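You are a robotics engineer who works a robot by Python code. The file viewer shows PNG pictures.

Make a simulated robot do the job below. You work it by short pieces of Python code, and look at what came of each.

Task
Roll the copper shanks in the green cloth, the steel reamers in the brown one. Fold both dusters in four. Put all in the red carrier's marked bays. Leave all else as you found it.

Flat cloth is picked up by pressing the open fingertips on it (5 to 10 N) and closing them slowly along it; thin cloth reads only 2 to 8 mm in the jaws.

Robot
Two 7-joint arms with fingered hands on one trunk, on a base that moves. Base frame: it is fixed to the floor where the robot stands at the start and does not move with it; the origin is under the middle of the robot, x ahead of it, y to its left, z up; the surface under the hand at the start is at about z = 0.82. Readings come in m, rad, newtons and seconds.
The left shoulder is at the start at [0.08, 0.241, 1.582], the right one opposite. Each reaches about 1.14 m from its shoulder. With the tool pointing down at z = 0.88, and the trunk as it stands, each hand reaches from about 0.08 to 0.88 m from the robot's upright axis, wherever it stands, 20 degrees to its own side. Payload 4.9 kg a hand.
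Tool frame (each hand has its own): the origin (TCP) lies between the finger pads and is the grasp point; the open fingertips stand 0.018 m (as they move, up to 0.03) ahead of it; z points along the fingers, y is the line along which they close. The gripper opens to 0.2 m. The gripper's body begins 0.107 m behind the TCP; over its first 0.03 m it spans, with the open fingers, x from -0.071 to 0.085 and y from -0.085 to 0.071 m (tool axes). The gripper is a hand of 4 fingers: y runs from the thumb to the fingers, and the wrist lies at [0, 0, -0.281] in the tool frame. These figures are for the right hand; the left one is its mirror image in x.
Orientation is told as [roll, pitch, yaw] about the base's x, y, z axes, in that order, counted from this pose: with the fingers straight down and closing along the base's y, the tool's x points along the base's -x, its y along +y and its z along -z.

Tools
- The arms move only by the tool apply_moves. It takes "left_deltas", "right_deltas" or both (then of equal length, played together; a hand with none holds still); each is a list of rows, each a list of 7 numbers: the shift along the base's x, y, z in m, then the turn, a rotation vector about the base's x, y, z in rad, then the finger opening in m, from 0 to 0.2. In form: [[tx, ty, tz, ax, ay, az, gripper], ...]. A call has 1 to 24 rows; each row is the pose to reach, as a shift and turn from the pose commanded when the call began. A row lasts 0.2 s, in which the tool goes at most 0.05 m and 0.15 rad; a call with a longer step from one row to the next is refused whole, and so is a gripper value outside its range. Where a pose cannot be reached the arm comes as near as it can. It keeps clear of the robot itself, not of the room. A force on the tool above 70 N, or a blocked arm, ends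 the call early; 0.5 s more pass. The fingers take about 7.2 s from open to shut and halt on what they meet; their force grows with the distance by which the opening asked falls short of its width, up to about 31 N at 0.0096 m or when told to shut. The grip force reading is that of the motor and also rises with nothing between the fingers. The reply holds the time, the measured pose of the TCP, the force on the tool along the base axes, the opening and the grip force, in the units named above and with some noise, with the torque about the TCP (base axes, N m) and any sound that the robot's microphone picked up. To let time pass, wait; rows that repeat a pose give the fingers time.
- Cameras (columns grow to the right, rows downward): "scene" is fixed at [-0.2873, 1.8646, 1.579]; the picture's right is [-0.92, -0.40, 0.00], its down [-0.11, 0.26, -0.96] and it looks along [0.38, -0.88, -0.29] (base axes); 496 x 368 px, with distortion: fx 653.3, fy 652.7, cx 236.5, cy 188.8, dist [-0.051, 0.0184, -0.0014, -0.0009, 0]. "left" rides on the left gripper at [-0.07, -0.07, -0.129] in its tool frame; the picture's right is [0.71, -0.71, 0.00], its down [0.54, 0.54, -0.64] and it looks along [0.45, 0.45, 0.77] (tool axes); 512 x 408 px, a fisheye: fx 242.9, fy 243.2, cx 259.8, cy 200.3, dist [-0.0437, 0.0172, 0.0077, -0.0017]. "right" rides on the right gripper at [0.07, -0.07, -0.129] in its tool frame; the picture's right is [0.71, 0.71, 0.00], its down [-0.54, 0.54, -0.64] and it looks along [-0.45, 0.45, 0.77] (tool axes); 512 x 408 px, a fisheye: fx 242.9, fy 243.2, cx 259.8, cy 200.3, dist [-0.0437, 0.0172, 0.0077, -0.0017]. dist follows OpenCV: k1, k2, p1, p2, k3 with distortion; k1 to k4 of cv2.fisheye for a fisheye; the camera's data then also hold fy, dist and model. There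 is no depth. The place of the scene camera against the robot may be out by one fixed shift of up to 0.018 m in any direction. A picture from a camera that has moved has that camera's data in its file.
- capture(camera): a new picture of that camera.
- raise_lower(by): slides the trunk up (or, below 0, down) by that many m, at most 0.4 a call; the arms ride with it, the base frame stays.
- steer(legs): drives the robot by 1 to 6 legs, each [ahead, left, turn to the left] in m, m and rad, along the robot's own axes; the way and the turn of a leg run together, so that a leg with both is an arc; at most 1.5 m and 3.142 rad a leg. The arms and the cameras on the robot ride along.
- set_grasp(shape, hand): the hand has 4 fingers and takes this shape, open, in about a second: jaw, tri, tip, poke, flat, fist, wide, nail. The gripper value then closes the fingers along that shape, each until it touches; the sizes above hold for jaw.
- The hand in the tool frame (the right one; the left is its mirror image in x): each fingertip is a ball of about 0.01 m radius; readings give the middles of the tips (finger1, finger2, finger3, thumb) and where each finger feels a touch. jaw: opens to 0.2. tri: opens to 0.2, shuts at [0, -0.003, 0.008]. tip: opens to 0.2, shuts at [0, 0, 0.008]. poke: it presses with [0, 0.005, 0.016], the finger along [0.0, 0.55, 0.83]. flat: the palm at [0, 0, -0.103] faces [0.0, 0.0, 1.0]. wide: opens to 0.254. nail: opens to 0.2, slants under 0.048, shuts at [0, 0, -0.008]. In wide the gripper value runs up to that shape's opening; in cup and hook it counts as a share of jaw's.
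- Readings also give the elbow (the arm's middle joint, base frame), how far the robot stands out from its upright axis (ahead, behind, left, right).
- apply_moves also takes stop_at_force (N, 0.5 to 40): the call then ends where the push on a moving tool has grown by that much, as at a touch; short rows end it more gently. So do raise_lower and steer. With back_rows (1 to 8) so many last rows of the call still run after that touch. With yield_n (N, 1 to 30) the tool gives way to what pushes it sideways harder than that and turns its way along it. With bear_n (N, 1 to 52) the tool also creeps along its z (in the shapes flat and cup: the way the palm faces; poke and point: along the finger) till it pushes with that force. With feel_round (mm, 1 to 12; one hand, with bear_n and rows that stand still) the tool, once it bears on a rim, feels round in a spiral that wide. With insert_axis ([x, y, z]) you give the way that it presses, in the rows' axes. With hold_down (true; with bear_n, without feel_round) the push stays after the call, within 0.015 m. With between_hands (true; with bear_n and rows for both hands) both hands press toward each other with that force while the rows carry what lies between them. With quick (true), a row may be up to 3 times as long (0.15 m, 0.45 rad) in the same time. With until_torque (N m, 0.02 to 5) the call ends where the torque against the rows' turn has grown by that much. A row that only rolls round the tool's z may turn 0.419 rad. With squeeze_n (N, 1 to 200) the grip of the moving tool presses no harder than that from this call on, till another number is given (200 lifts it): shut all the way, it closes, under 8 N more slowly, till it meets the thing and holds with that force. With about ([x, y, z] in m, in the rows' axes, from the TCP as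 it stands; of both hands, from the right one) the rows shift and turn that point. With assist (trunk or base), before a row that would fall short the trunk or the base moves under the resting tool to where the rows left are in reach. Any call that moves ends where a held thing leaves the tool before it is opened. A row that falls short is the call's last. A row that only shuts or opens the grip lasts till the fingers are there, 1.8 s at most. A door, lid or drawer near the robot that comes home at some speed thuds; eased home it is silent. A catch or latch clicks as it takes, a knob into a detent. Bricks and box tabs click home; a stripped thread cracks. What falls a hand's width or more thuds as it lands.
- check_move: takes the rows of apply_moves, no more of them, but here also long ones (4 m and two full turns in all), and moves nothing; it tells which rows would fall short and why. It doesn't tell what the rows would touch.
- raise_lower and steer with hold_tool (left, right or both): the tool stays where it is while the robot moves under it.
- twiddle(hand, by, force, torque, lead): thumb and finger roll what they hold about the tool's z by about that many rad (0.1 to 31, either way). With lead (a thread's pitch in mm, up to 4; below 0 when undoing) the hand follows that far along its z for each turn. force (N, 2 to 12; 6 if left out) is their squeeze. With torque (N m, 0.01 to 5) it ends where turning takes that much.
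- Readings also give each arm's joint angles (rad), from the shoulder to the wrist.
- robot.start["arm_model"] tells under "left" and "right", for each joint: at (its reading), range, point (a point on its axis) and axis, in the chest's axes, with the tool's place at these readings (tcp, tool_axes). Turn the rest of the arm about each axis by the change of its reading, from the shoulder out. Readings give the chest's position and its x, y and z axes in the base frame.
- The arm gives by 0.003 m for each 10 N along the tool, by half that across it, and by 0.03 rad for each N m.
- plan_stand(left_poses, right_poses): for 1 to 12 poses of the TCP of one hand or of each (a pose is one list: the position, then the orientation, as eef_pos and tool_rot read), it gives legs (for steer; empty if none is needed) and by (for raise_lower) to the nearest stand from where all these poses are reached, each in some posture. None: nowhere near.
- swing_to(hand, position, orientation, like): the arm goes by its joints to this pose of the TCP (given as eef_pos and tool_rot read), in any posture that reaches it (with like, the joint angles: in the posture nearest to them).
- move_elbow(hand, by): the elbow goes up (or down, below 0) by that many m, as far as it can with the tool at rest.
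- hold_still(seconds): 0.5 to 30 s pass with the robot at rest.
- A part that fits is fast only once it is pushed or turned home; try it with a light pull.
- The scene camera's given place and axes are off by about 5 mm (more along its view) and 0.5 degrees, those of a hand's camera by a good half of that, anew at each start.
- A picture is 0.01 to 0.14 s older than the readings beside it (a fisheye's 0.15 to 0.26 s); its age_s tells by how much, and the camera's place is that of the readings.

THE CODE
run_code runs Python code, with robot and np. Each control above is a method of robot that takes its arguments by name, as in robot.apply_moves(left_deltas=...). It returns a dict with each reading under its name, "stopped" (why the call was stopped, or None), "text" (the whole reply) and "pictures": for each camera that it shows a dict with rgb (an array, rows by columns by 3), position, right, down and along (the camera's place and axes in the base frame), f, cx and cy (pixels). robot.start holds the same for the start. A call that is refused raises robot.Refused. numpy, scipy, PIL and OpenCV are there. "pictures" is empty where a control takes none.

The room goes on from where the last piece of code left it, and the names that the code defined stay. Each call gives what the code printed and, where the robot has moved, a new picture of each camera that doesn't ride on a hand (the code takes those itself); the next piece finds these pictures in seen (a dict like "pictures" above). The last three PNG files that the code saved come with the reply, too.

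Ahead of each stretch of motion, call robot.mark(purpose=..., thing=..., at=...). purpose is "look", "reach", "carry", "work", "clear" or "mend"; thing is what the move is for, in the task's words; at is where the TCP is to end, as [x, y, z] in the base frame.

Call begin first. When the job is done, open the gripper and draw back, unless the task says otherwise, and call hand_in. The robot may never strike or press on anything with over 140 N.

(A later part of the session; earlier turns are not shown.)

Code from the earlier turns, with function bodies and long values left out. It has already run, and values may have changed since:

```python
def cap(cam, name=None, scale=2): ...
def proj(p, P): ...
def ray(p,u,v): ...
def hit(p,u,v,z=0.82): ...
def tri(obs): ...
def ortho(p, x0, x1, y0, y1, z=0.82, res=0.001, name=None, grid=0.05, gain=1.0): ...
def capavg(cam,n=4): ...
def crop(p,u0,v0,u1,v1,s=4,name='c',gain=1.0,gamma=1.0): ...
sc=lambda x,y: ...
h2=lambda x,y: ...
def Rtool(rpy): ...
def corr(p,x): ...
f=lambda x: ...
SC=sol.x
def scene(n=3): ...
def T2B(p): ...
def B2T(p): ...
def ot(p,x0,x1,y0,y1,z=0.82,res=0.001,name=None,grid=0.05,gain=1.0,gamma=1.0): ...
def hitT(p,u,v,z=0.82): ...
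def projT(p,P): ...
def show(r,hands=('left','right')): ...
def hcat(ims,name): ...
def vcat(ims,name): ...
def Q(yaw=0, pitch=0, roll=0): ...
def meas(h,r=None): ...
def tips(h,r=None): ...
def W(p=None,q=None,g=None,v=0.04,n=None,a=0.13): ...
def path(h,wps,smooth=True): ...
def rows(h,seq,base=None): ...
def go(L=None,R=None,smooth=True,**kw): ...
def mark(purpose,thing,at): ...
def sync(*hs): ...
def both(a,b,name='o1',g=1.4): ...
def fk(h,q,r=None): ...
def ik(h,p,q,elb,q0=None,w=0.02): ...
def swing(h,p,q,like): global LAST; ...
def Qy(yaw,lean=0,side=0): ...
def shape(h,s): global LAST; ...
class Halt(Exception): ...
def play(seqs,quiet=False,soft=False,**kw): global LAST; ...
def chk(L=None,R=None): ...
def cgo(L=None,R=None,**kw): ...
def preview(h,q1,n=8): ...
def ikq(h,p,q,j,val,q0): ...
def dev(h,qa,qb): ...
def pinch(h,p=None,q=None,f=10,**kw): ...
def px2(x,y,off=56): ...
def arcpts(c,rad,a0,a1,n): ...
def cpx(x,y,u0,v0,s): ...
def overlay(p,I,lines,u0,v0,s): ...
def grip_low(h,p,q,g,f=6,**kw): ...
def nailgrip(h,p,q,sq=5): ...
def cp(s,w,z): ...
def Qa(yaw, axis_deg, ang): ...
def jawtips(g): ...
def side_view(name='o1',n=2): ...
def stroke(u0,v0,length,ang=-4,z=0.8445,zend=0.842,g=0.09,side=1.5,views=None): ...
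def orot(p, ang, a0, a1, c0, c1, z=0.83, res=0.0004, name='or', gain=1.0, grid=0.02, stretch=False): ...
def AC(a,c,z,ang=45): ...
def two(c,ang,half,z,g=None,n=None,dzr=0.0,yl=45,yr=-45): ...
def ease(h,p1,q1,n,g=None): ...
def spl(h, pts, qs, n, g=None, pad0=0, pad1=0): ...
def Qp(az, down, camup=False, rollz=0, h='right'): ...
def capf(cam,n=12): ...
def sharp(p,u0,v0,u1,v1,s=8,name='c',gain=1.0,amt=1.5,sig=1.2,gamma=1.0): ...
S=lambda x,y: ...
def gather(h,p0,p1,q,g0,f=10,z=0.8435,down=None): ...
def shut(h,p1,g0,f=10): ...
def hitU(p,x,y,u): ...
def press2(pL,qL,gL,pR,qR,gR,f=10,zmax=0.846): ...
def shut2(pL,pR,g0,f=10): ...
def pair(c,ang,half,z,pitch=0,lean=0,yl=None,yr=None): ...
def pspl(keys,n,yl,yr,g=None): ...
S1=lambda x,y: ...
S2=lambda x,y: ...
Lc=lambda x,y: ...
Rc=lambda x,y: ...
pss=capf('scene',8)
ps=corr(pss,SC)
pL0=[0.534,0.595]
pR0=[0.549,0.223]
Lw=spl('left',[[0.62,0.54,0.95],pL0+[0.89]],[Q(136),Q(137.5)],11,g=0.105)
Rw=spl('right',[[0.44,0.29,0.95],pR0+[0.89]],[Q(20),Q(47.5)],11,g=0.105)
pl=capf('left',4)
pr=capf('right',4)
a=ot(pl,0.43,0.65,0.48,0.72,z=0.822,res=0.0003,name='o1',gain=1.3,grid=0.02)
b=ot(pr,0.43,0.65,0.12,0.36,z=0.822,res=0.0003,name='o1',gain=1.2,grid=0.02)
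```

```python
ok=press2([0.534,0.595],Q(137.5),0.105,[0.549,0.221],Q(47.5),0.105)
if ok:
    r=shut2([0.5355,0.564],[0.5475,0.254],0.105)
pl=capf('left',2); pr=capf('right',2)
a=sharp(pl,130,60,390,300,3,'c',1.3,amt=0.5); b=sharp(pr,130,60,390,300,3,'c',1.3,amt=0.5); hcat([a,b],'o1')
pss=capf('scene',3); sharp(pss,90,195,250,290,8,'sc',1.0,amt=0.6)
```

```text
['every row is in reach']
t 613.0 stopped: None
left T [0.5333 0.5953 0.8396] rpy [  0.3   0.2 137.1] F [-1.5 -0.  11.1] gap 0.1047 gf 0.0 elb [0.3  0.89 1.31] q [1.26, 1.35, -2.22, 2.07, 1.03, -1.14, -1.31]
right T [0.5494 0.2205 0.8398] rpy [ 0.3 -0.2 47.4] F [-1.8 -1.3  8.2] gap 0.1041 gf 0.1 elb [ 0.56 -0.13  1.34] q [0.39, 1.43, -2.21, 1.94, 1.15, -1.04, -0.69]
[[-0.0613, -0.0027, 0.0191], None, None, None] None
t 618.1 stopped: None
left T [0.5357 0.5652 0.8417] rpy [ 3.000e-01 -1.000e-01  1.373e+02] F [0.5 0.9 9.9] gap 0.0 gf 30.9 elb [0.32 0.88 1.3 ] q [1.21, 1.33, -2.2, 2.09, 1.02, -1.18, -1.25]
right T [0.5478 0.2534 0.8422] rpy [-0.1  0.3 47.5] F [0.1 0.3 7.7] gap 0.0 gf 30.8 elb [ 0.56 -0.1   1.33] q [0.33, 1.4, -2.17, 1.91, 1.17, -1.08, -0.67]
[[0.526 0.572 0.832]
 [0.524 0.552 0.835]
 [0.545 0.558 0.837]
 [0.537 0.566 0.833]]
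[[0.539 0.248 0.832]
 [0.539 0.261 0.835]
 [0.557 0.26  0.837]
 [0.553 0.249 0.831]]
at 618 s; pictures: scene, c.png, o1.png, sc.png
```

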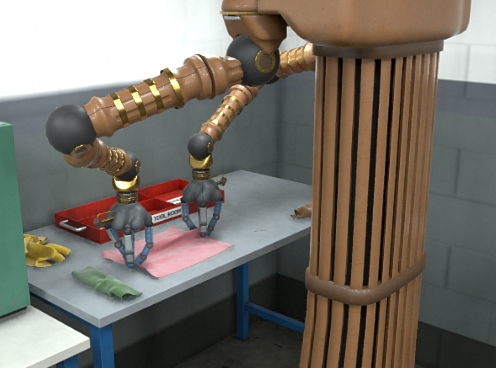

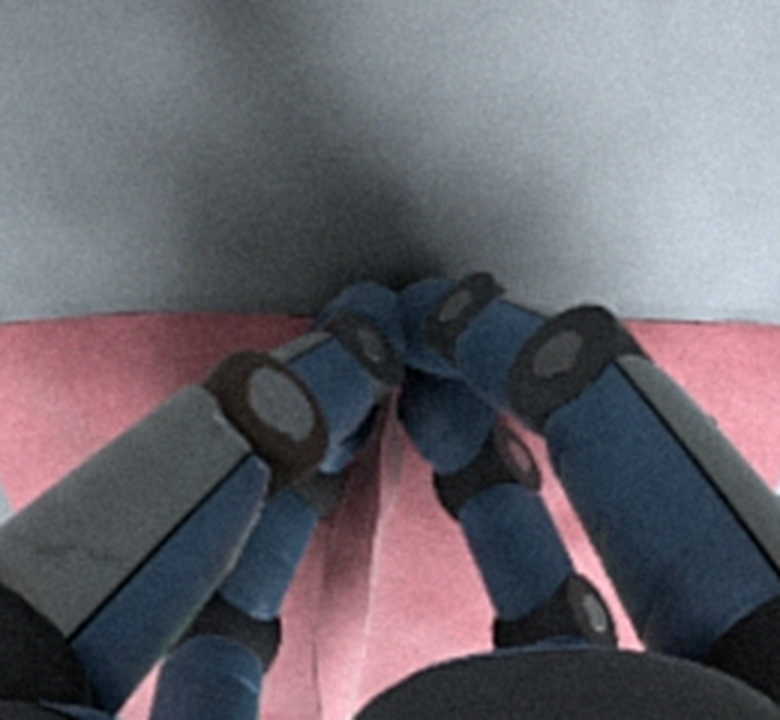

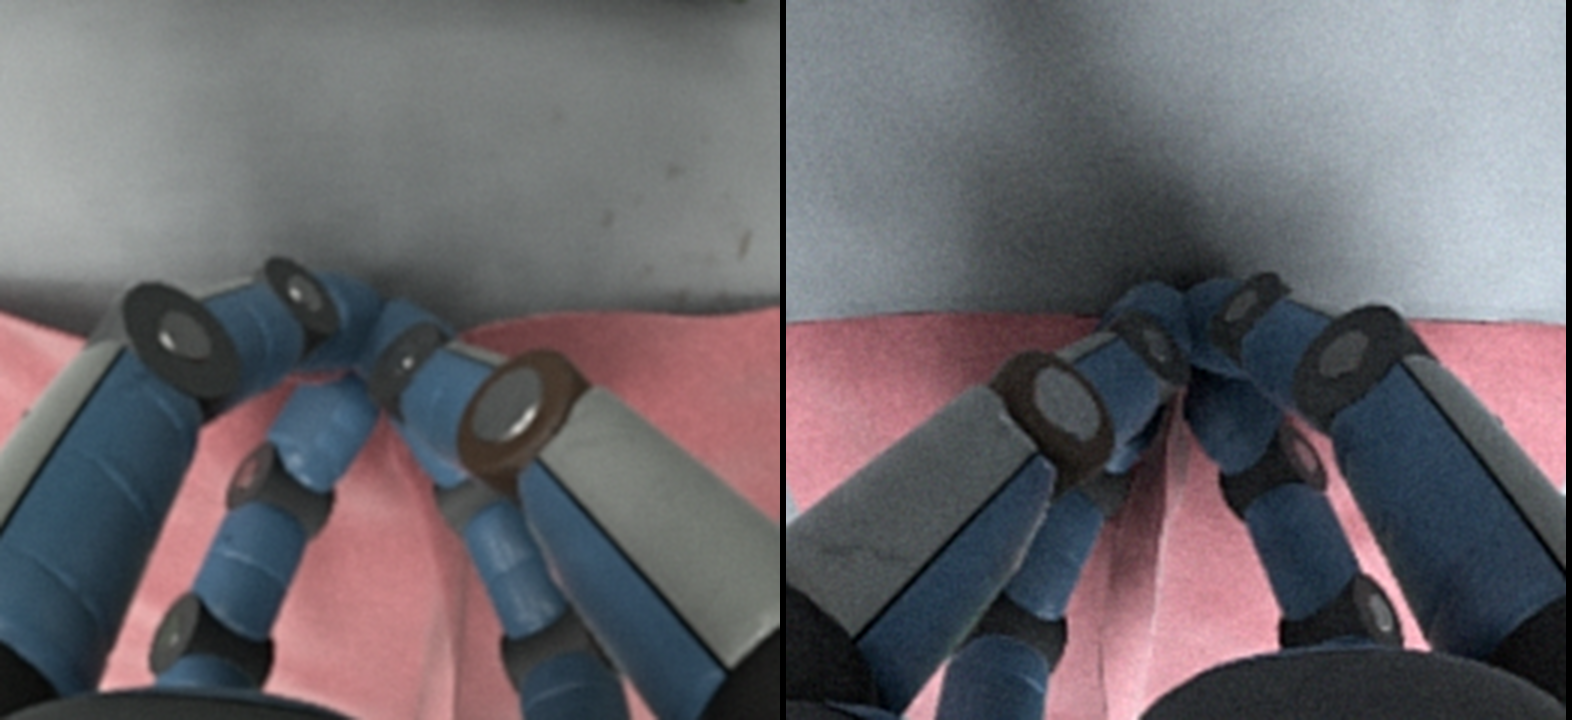

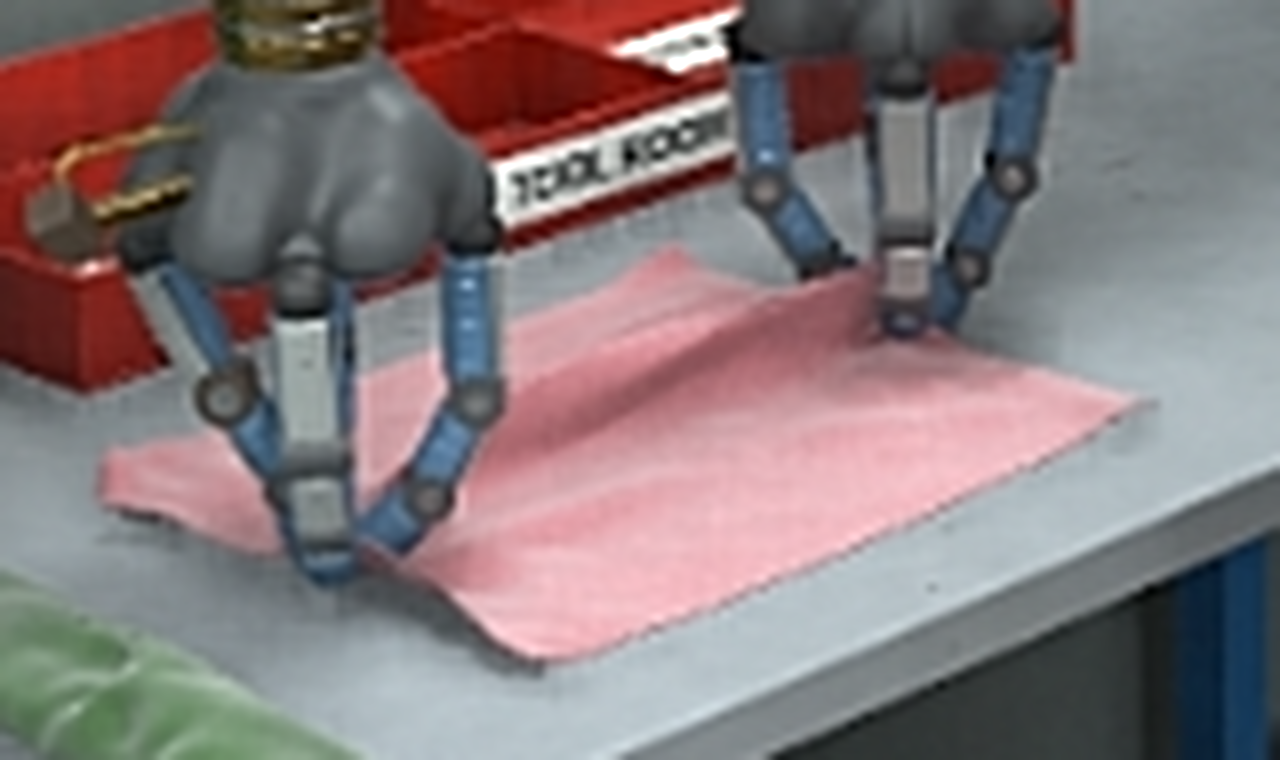

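```python
mark('work','pink duster, first fold',[0.62,0.46,0.85])
YL,YR=45,-45
Lw,Rw=pspl([((0.54,0.405),92.2,0.156,0.90,0,0),((0.50,0.36),91,0.157,0.99,5,2),((0.43,0.30),90,0.157,1.025,15,3)],14,YL,YR)
r=cgo(Lw,Rw,smooth=False,soft=True)
ps=scene(1); a=crop(ps,150,130,290,280,7,'sc',1.0)
pl=capf('left',1); pr=capf('right',1); both(pl,pr,'bb',1.3)
```

```text
['every row is in reach']
t 621.4 stopped: None
left T [0.4291 0.4559 1.0259] rpy [ 12.9  -8.5 134.5] F [ 1.4  0.5 -1.4] gap 0.0 gf 31.2 elb [0.38 0.86 1.37] q [1.09, 1.47, -1.92, 2.42, 1.5, -1.43, -1.01]
right T [0.4297 0.1429 1.0245] rpy [12.8  8.5 45.4] F [-0.8  2.5 -1.8] gap 0.0 gf 31.1 elb [ 0.5  -0.26  1.45] q [0.71, 1.64, -2.0, 2.37, 1.58, -1.16, -0.76]
at 622 s; pictures: scene, sc.png, bb.png
```

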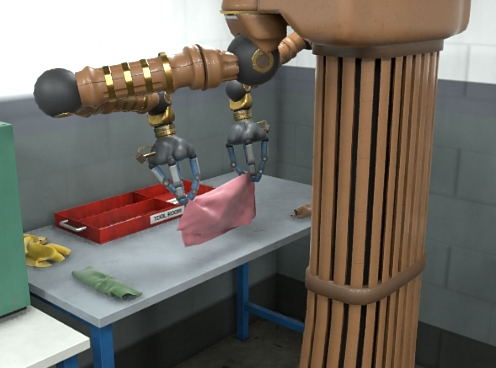

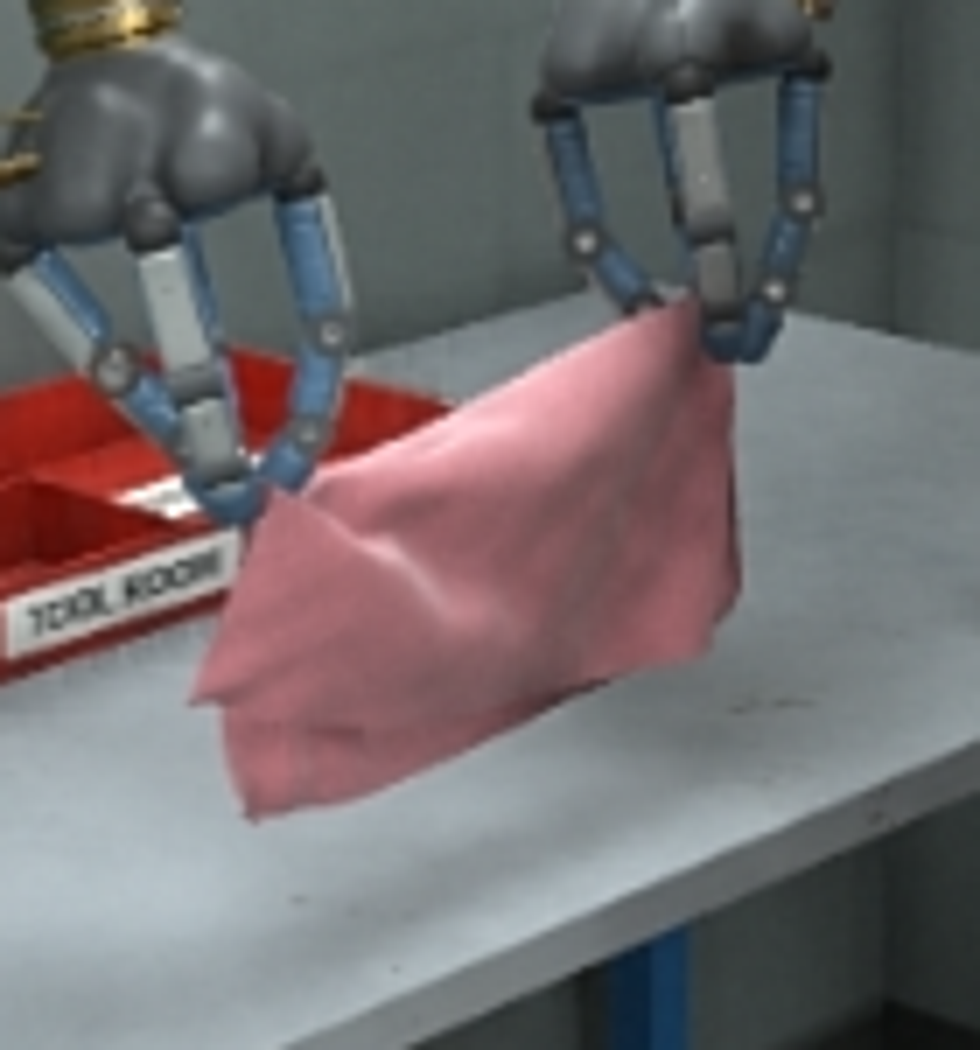

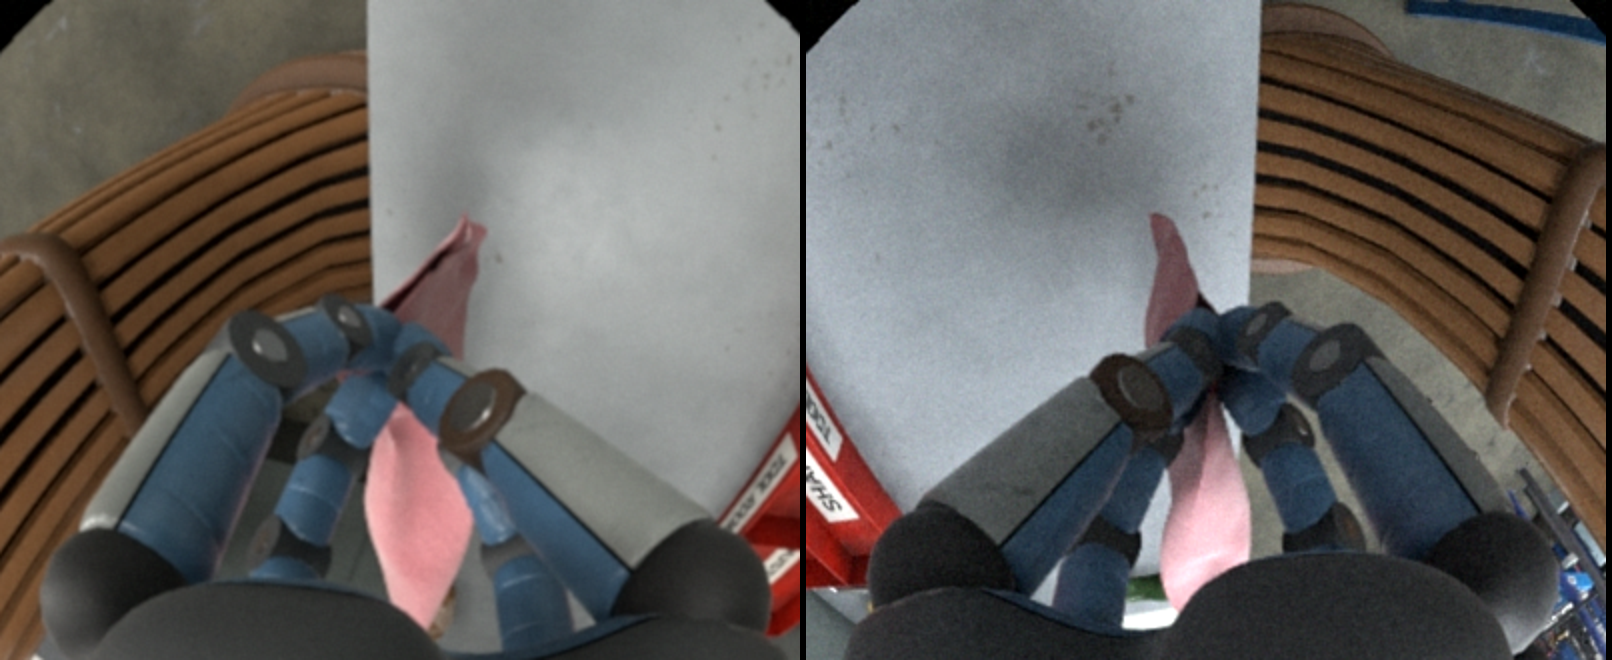

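```python
for n,(x,y,u) in dict(Lnear=(190,700,0.44),Lfar=(250,820,0.445),Rnear=(710,655,0.43),Rfar=(738,600,0.44)).items():
    print(n,hitU(ps,*cpx(x,y,150,130,7),u).round(3))
for n,(a,b) in dict(Lnear=((190,700),(466,214)),Lfar=((250,820),(486,232))).items():
    X,e=tri([(ps,)+cpx(*a,150,130,7),(pl,)+px2(*b)]); print(n,B2T(X).round(3),e)
Lw,Rw=pspl([((0.445,0.30),90,0.158,1.008,15,3),((0.50,0.30),90,0.158,0.985,15,3)],8,YL,YR)
r=cgo(Lw,Rw,smooth=False,soft=True)
ps=scene(1); a=crop(ps,140,150,280,280,7,'sc',1.0)
pl=capf('left',1); pr=capf('right',1); both(pl,pr,'bb',1.3)
```

```text
Lnear [0.44  0.468 0.93 ]
Lfar [0.445 0.431 0.865]
Rnear [0.43  0.148 0.865]
Rfar [0.44  0.116 0.881]
Lnear [0.431 0.479 0.935] [array([-0.5,  0.3]), array([-1.1,  1.3])]
Lfar [0.434 0.444 0.871] [array([-0.6,  0.4]), array([-1.1,  1.3])]
['every row is in reach']
t 624.6 stopped: None
left T [0.4996 0.4567 0.9859] rpy [ 12.9  -8.6 134.5] F [-1.6  0.7  0.4] gap 0.0 gf 31.1 elb [0.4  0.84 1.35] q [1.02, 1.43, -1.93, 2.21, 1.5, -1.41, -1.14]
right T [0.4996 0.1415 0.984 ] rpy [12.8  8.6 45.4] F [-1.8  1.5 -1.2] gap 0.0 gf 31.2 elb [ 0.51 -0.25  1.42] q [0.69, 1.59, -2.03, 2.16, 1.61, -1.16, -0.94]
at 625 s; pictures: scene, sc.png, bb.png
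```

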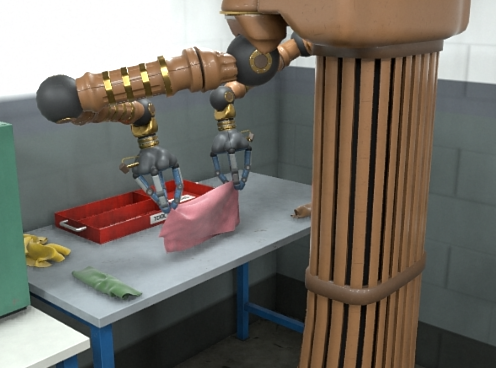

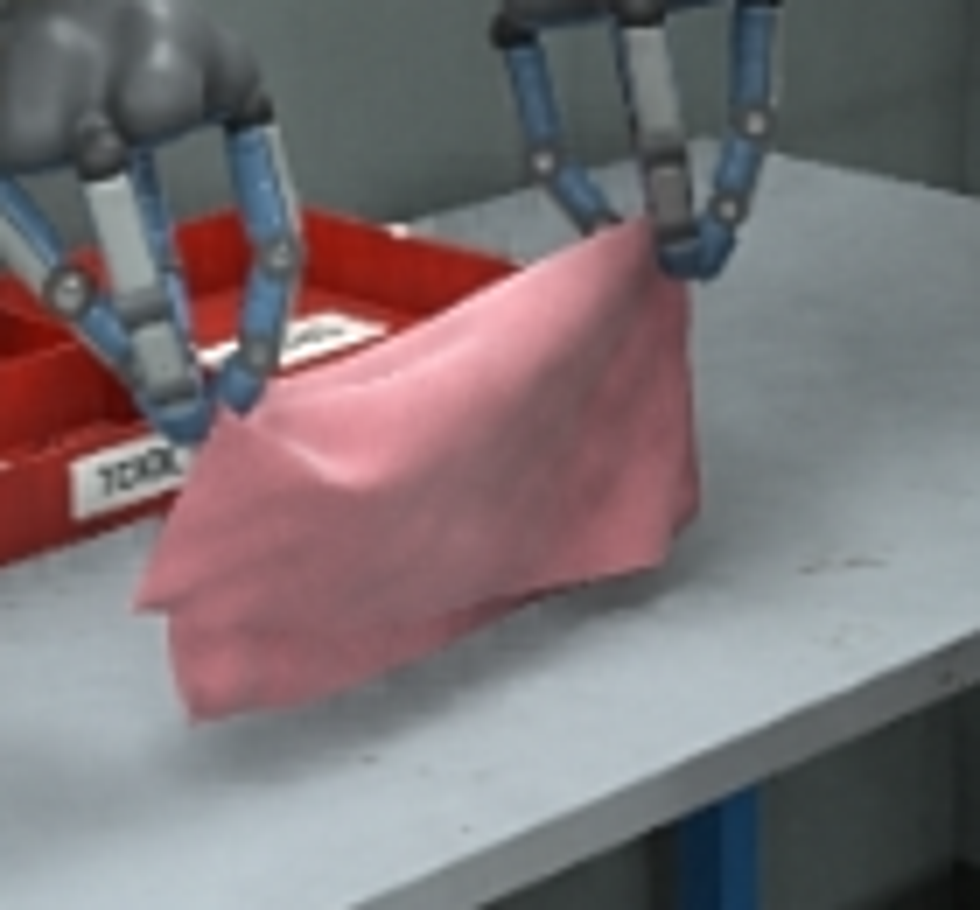

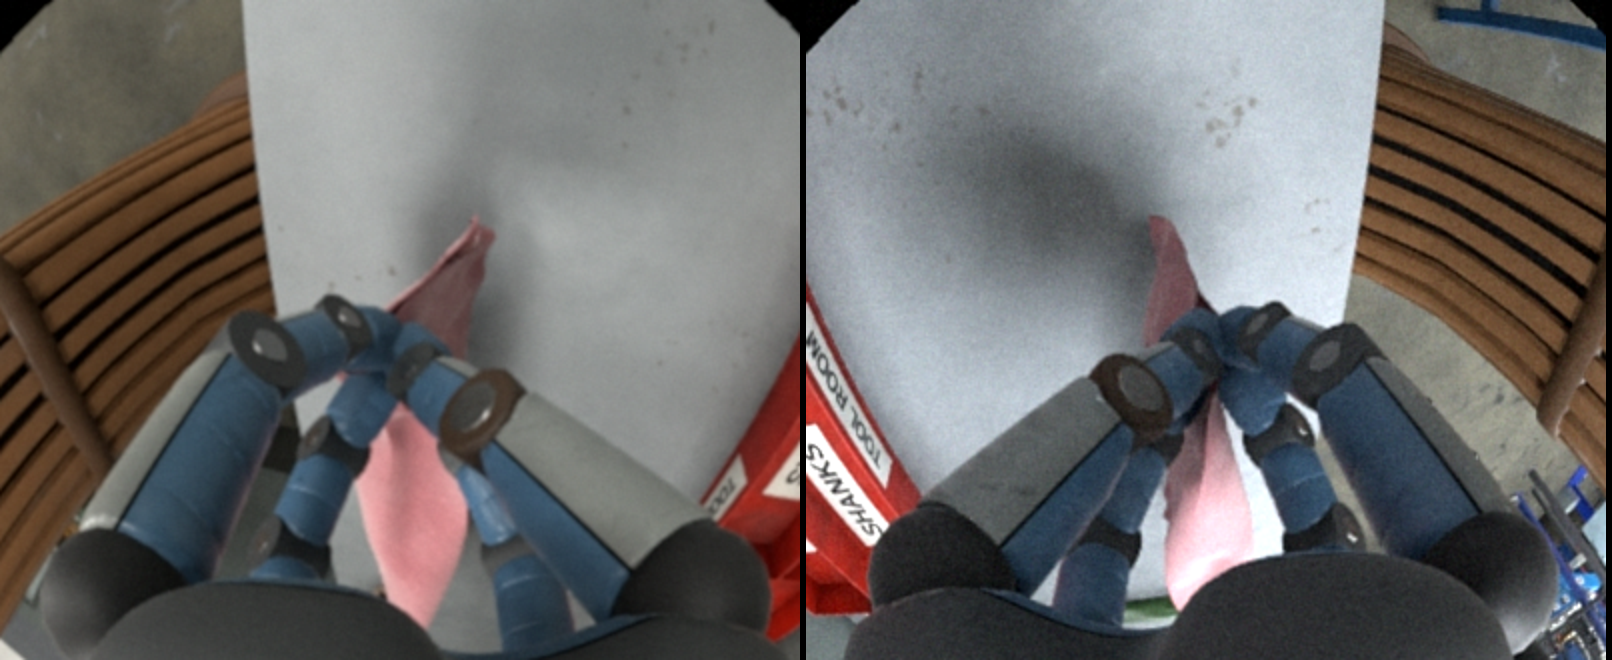

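```python
mark('work','pink duster, first fold',[0.44,0.43,0.85])
Lw,Rw=pspl([((0.57,0.285),90,0.158,1.005,5,3),((0.635,0.27),90,0.158,1.0,-5,3)],9,YL,YR)
r=cgo(Lw,Rw,smooth=False,soft=True,quiet=True)
Lw,Rw=pspl([((0.60,0.27),90,0.158,0.965,-10,3),((0.52,0.27),90,0.158,0.90,-15,3),((0.44,0.27),90,0.158,0.853,-18,3)],15,YL,YR)
r=cgo(Lw,Rw,smooth=False,soft=True)
pss=capf('scene',3); sharp(pss,130,185,285,280,8,'sc',1.0,amt=0.6)
pl=capf('left',1); pr=capf('right',1); both(pl,pr,'bb',1.3)
```

```text
['every row is in reach']
['every row is in reach']
t 632.0 stopped: None
left T [0.4392 0.4266 0.8544] rpy [-10.8  14.6 133.3] F [-0.7 -1.2 -1.2] gap 0.0 gf 30.9 elb [0.34 0.84 1.24] q [1.13, 1.19, -2.48, 2.44, 0.3, -1.34, -0.7]
right T [0.4392 0.1124 0.8524] rpy [-10.9 -14.9  46.9] F [-0.3 -0.3 -0.5] gap 0.0 gf 31.4 elb [ 0.45 -0.27  1.27] q [0.78, 1.29, -2.48, 2.41, 0.34, -1.34, -0.36]
at 632 s; pictures: scene, sc.png, bb.png
```

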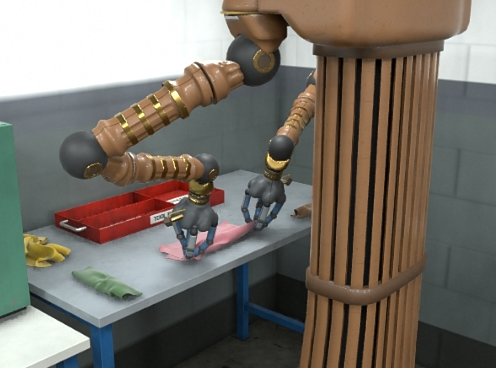

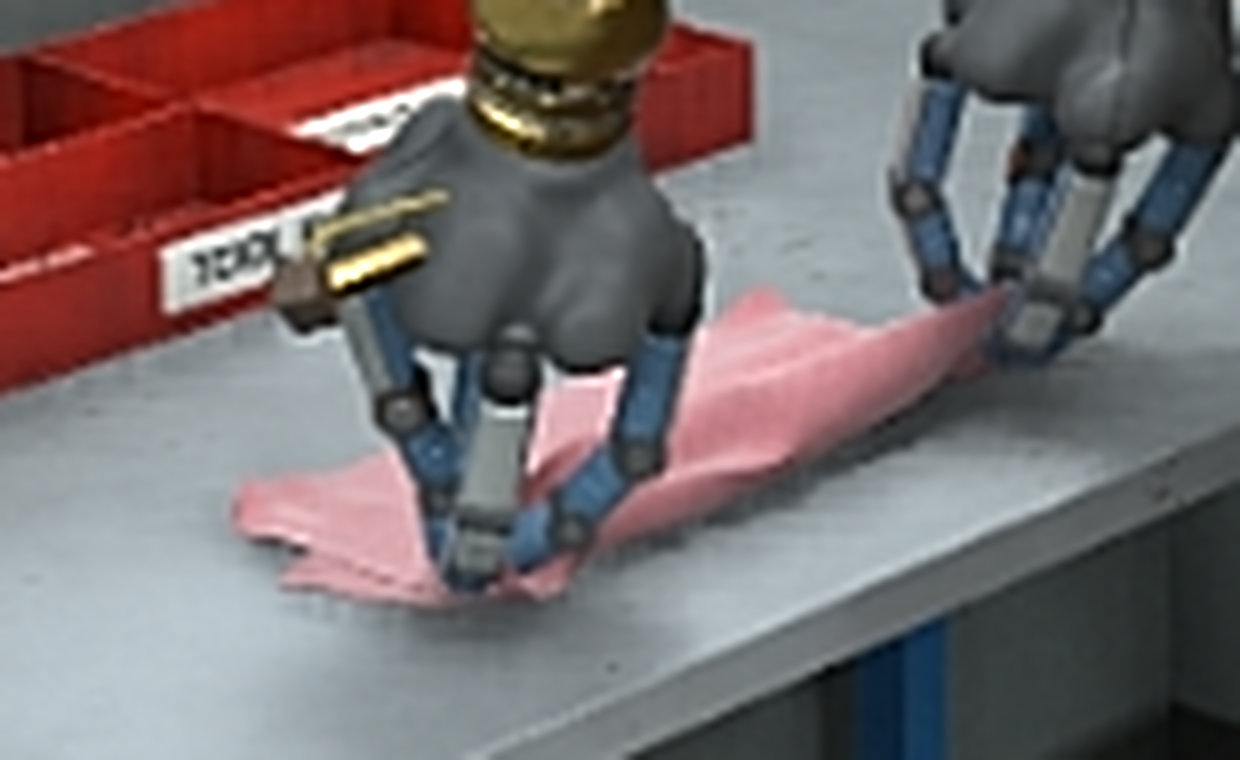

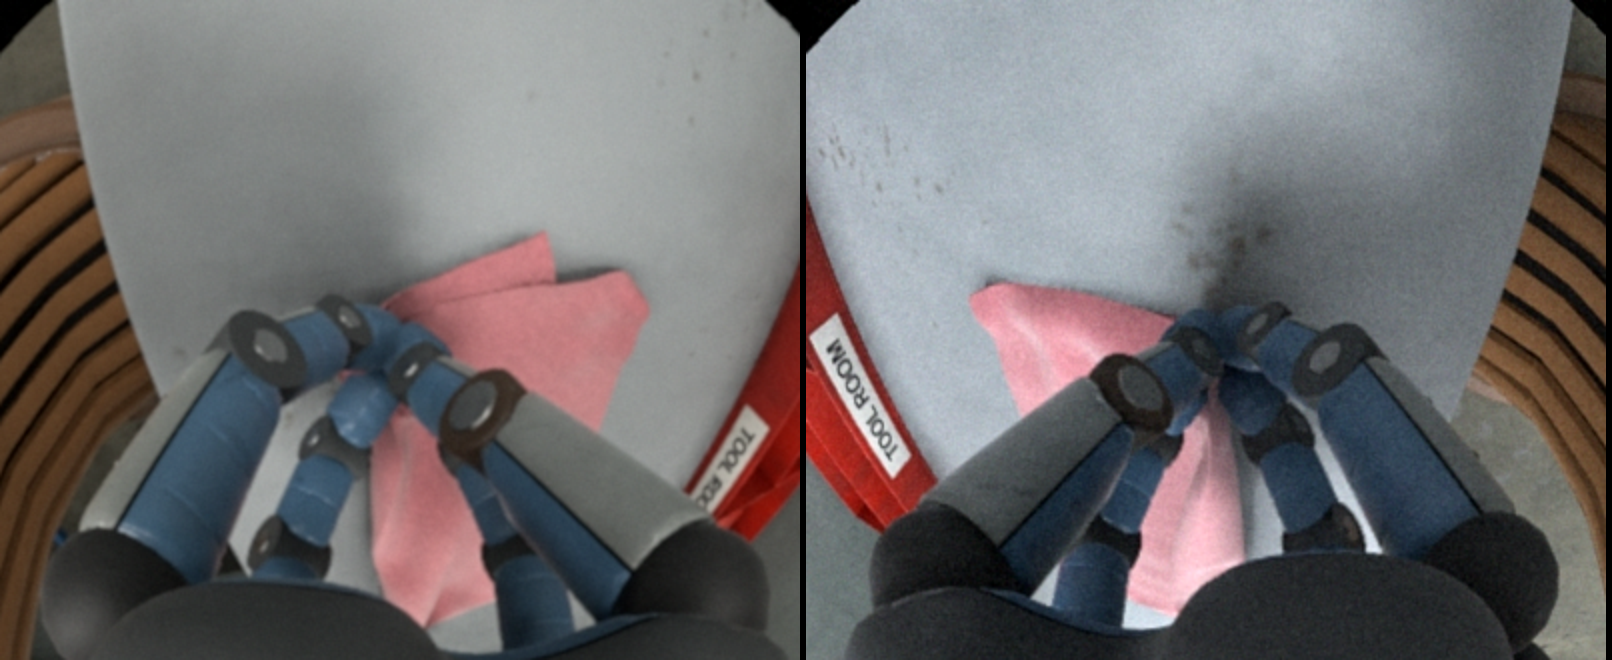

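```python
mark('clear','pink duster',[0.56,0.41,0.96])
Lw=[W([0.432,0.43,0.853],Q(135,-15,-3),g=0.02,n=3),W([0.42,0.445,0.858],Q(135,-10,-3),g=0.05,n=6),W([0.43,0.45,0.90],Q(135,-5,-2),g=0.05,n=2),W([0.56,0.41,0.96],Q(135),0.05,n=6)]
Rw=[W([0.432,0.109,0.852],Q(45,-15,3),g=0.02,n=3),W([0.42,0.094,0.858],Q(45,-10,3),g=0.05,n=6),W([0.43,0.088,0.90],Q(45,-5,2),g=0.05,n=2),W([0.56,0.12,0.96],Q(45),0.05,n=6)]
r=cgo(Lw,Rw,soft=True)
def look(u0,u1,v0,v1,res=0.0004,z=0.825,box=(140,205,280,280),s=9,n=6):
    global pl,pr,ps,pss
    pss=capf('scene',n); ps=corr(pss,SC); pl=capf('left',n); pr=capf('right',n)
    sharp(pss,*box,s,'sc',1.0,amt=0.8)
    a=ot(pl,u0,u1,v0,v1,z=z,res=res,name='o1',gain=1.3); b=ot(pr,u0,u1,v0,v1,z=z,res=res,name='o1',gain=1.2)
    (vcat if a.width>a.height else hcat)([a,b],'o1')
look(0.38,0.68,0.05,0.50)
```

```text
['every row is in reach']
t 636.9 stopped: None
left T [0.5599 0.4095 0.9598] rpy [ 0.000e+00 -1.000e-01  1.354e+02] F [-0.4 -0.1 -2. ] gap 0.0493 gf 0.1 elb [0.45 0.8  1.34] q [0.88, 1.4, -1.96, 2.21, 1.19, -1.38, -0.95]
right T [0.5601 0.12   0.958 ] rpy [ 0.2 -0.2 44.7] F [0.4 0.7 2.4] gap 0.0502 gf 0.0 elb [ 0.51 -0.25  1.43] q [0.68, 1.62, -2.1, 2.18, 1.28, -1.11, -0.79]
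at 637 s; pictures: scene, sc.png, o1.png
```

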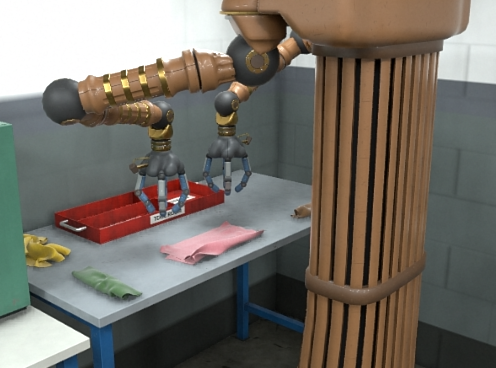

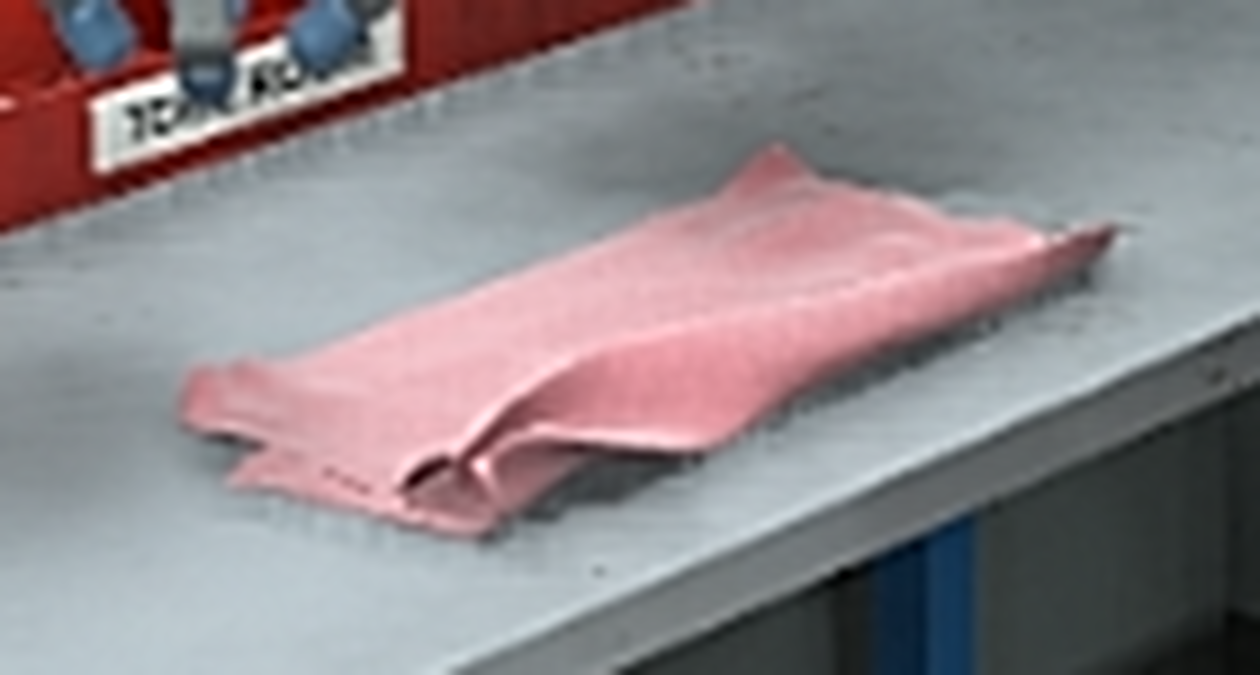

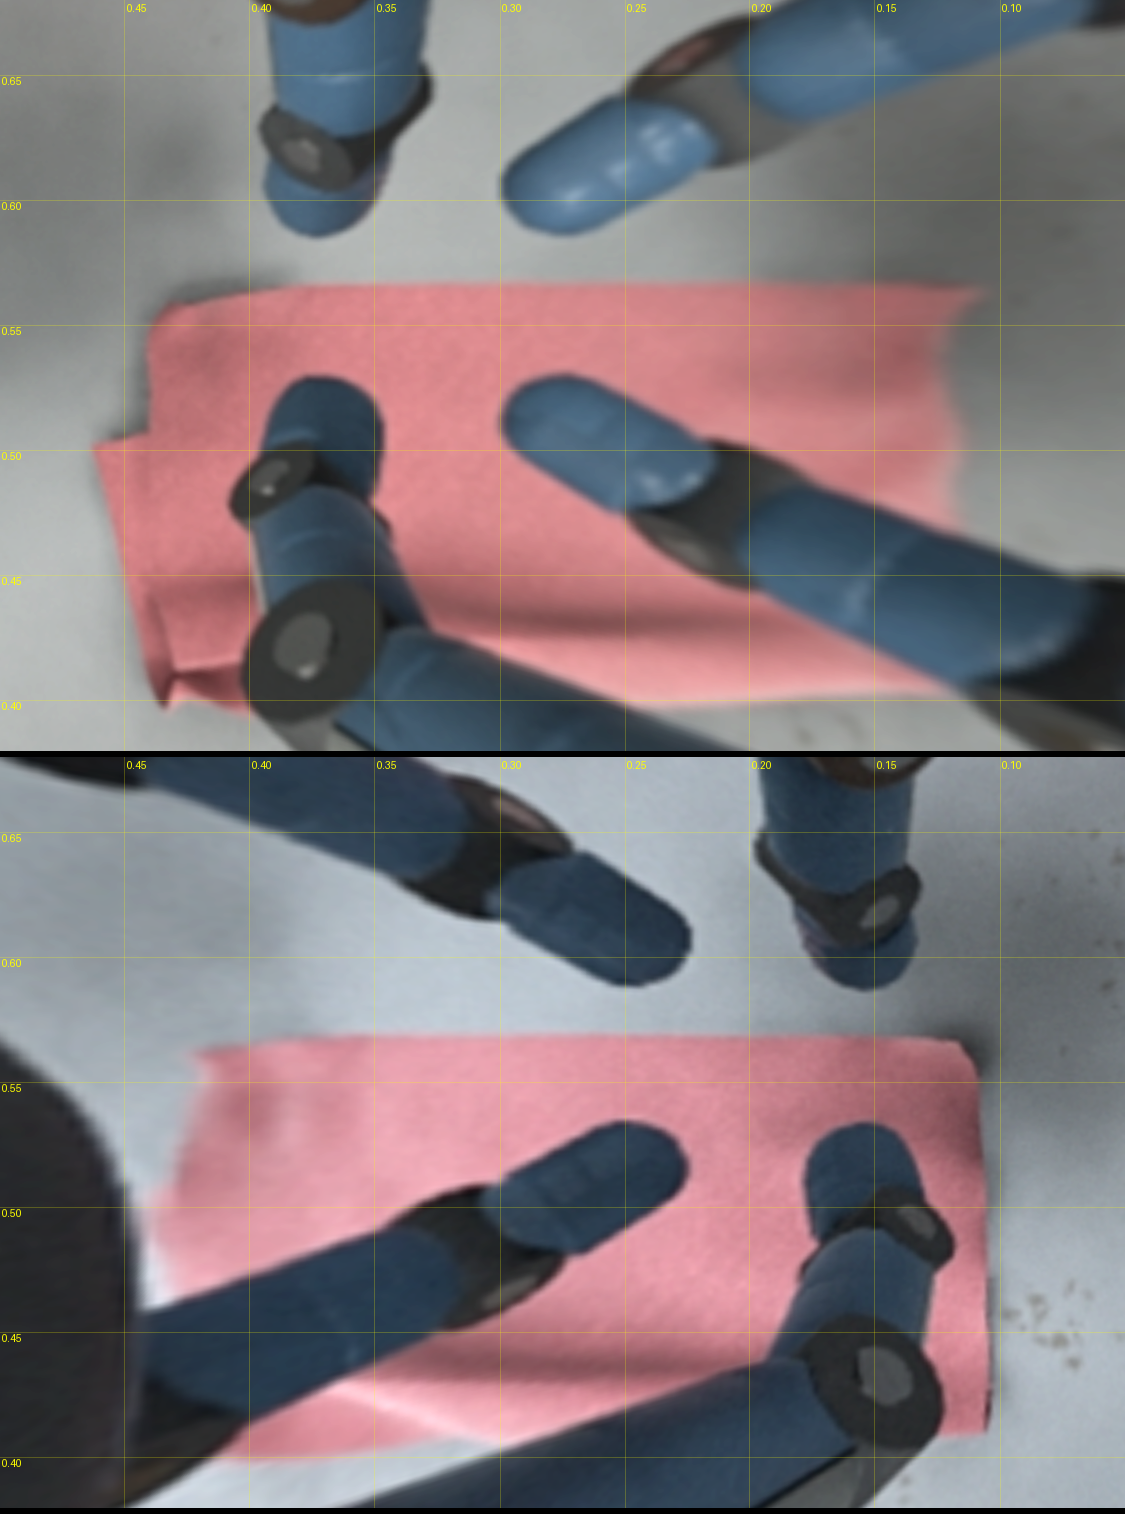

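```python
mark('mend','pink duster, top corners',[0.545,0.42,0.84])
Lw=spl('left',[[0.545,0.421,0.885]],[Q(180)],8,g=0.038); Rw=spl('right',[[0.548,0.122,0.885]],[Q(0)],8,g=0.038)
cgo(Lw,Rw,smooth=False,quiet=True)
ok=press2([0.545,0.421],Q(180),0.038,[0.548,0.122],Q(0),0.038,f=8)
pl=capf('left',2); pr=capf('right',2)
a=sharp(pl,150,80,380,290,3,'c',1.3,amt=0.5); b=sharp(pr,150,80,380,290,3,'c',1.3,amt=0.5); hcat([a,b],'o1')
```

```text
['every row is in reach']
['every row is in reach']
t 642.4 stopped: None
left T [0.5436 0.4198 0.8394] rpy [  0.   -0.4 180. ] F [-1.9  0.9  9.6] gap 0.0389 gf 0.0 elb [0.39 0.79 1.22] q [0.97, 1.13, -2.08, 2.06, 0.94, -1.38, -0.3]
right T [0.5468 0.1227 0.8403] rpy [ 0.2  0.1 -0.3] F [-0.1  0.2  7.9] gap 0.0389 gf 0.0 elb [ 0.49 -0.25  1.31] q [0.7, 1.34, -2.19, 2.04, 1.05, -1.16, -0.04]
[None, None, [0.026, -0.0011, 0.0191], [0.0042, -0.0305, 0.0194]] None
at 643 s; pictures: scene, c.png, o1.png
```

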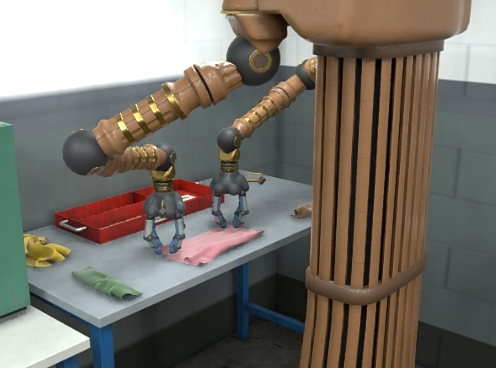

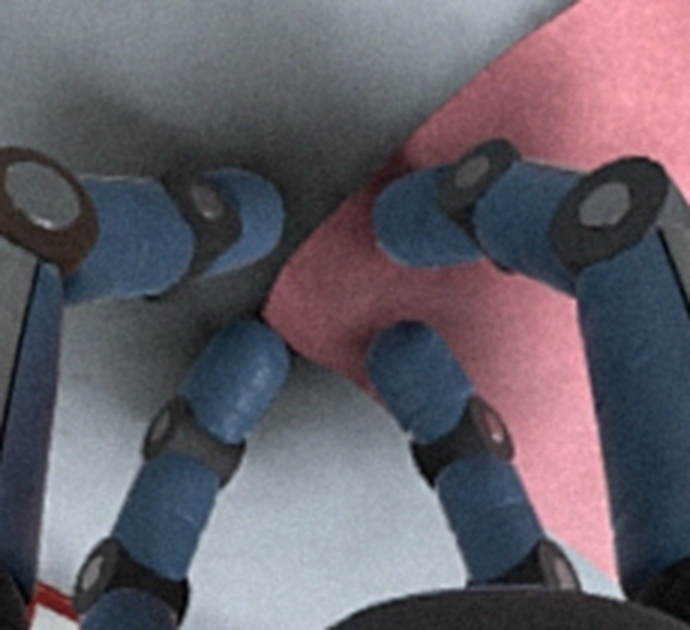

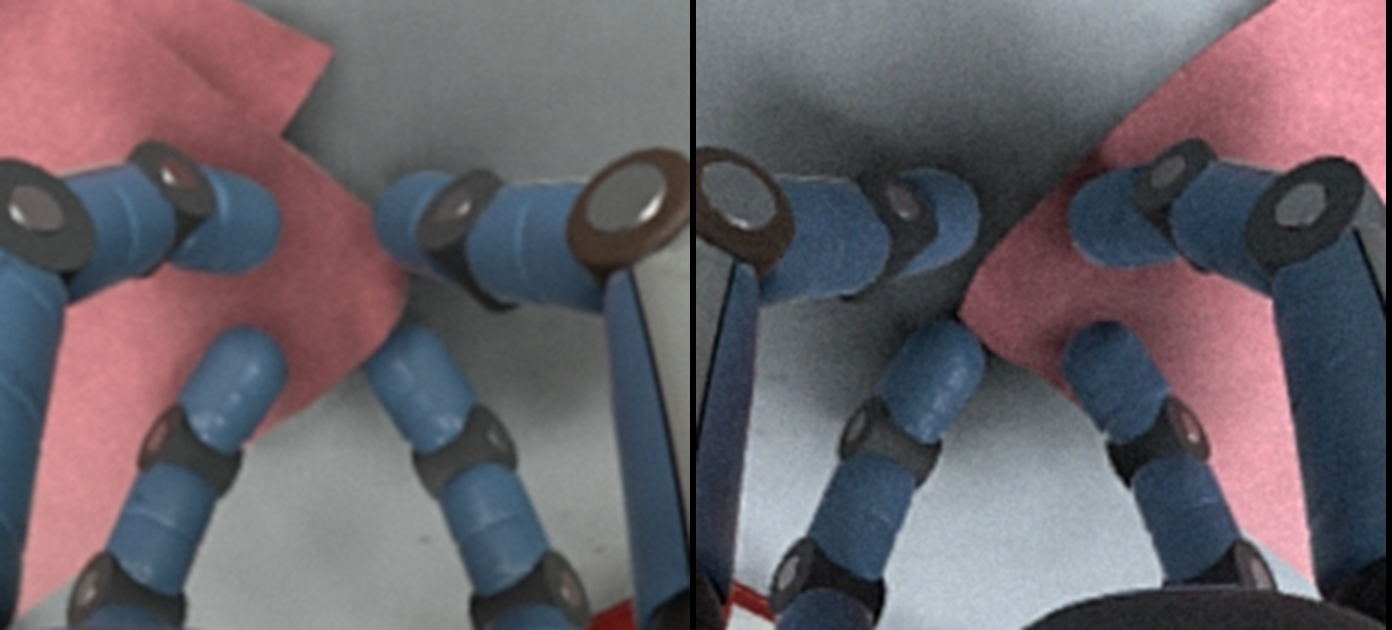

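```python
r=shut2([0.541,0.416],[0.546,0.127],0.038,8)
r=go(L=[W([0.535,0.416,0.885],n=4)],R=[W([0.54,0.127,0.885],n=4)],soft=True)
pl=capf('left',2); pr=capf('right',2)
a=sharp(pl,110,20,410,300,3,'c',1.3,amt=0.5); b=sharp(pr,110,20,410,300,3,'c',1.3,amt=0.5); hcat([a,b],'o1')
pss=capf('scene',3); sharp(pss,140,195,280,280,9,'sc',1.0,amt=0.6)
```

```text
t 646.9 stopped: None
left T [0.5419 0.4165 0.839 ] rpy [-1.0e-01 -1.0e-01  1.8e+02] F [0.2 4.2 7. ] gap 0.0067 gf 31.5 elb [0.39 0.79 1.22] q [0.96, 1.13, -2.08, 2.07, 0.93, -1.39, -0.28]
right T [0.5467 0.1267 0.843 ] rpy [-0.1 -0.1 -0.3] F [-0.1 -1.8  7.7] gap 0.0 gf 31.2 elb [ 0.49 -0.24  1.31] q [0.69, 1.34, -2.18, 2.04, 1.04, -1.17, -0.03]
[[0.538 0.416 0.836]
 [0.539 0.405 0.832]
 [0.552 0.415 0.832]
 [0.542 0.428 0.832]]
[[0.538 0.127 0.837]
 [0.545 0.147 0.835]
 [0.552 0.13  0.833]
 [0.547 0.119 0.833]]
t 648.4 stopped: None
left T [0.5347 0.4157 0.8847] rpy [  0.   -0.2 180.1] F [-0.5  1.1 -1.1] gap 0.0067 gf 31.0 elb [0.4  0.8  1.24] q [0.98, 1.17, -2.03, 2.16, 0.98, -1.45, -0.25]
right T [0.54   0.1267 0.8858] rpy [ 0.  -0.2 -0.2] F [-1.1  0.9 -1.1] gap 0.0 gf 30.5 elb [ 0.49 -0.25  1.33] q [0.71, 1.39, -2.13, 2.13, 1.09, -1.22, -0.01]
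at 649 s; pictures: scene, c.png, o1.png, sc.png
```

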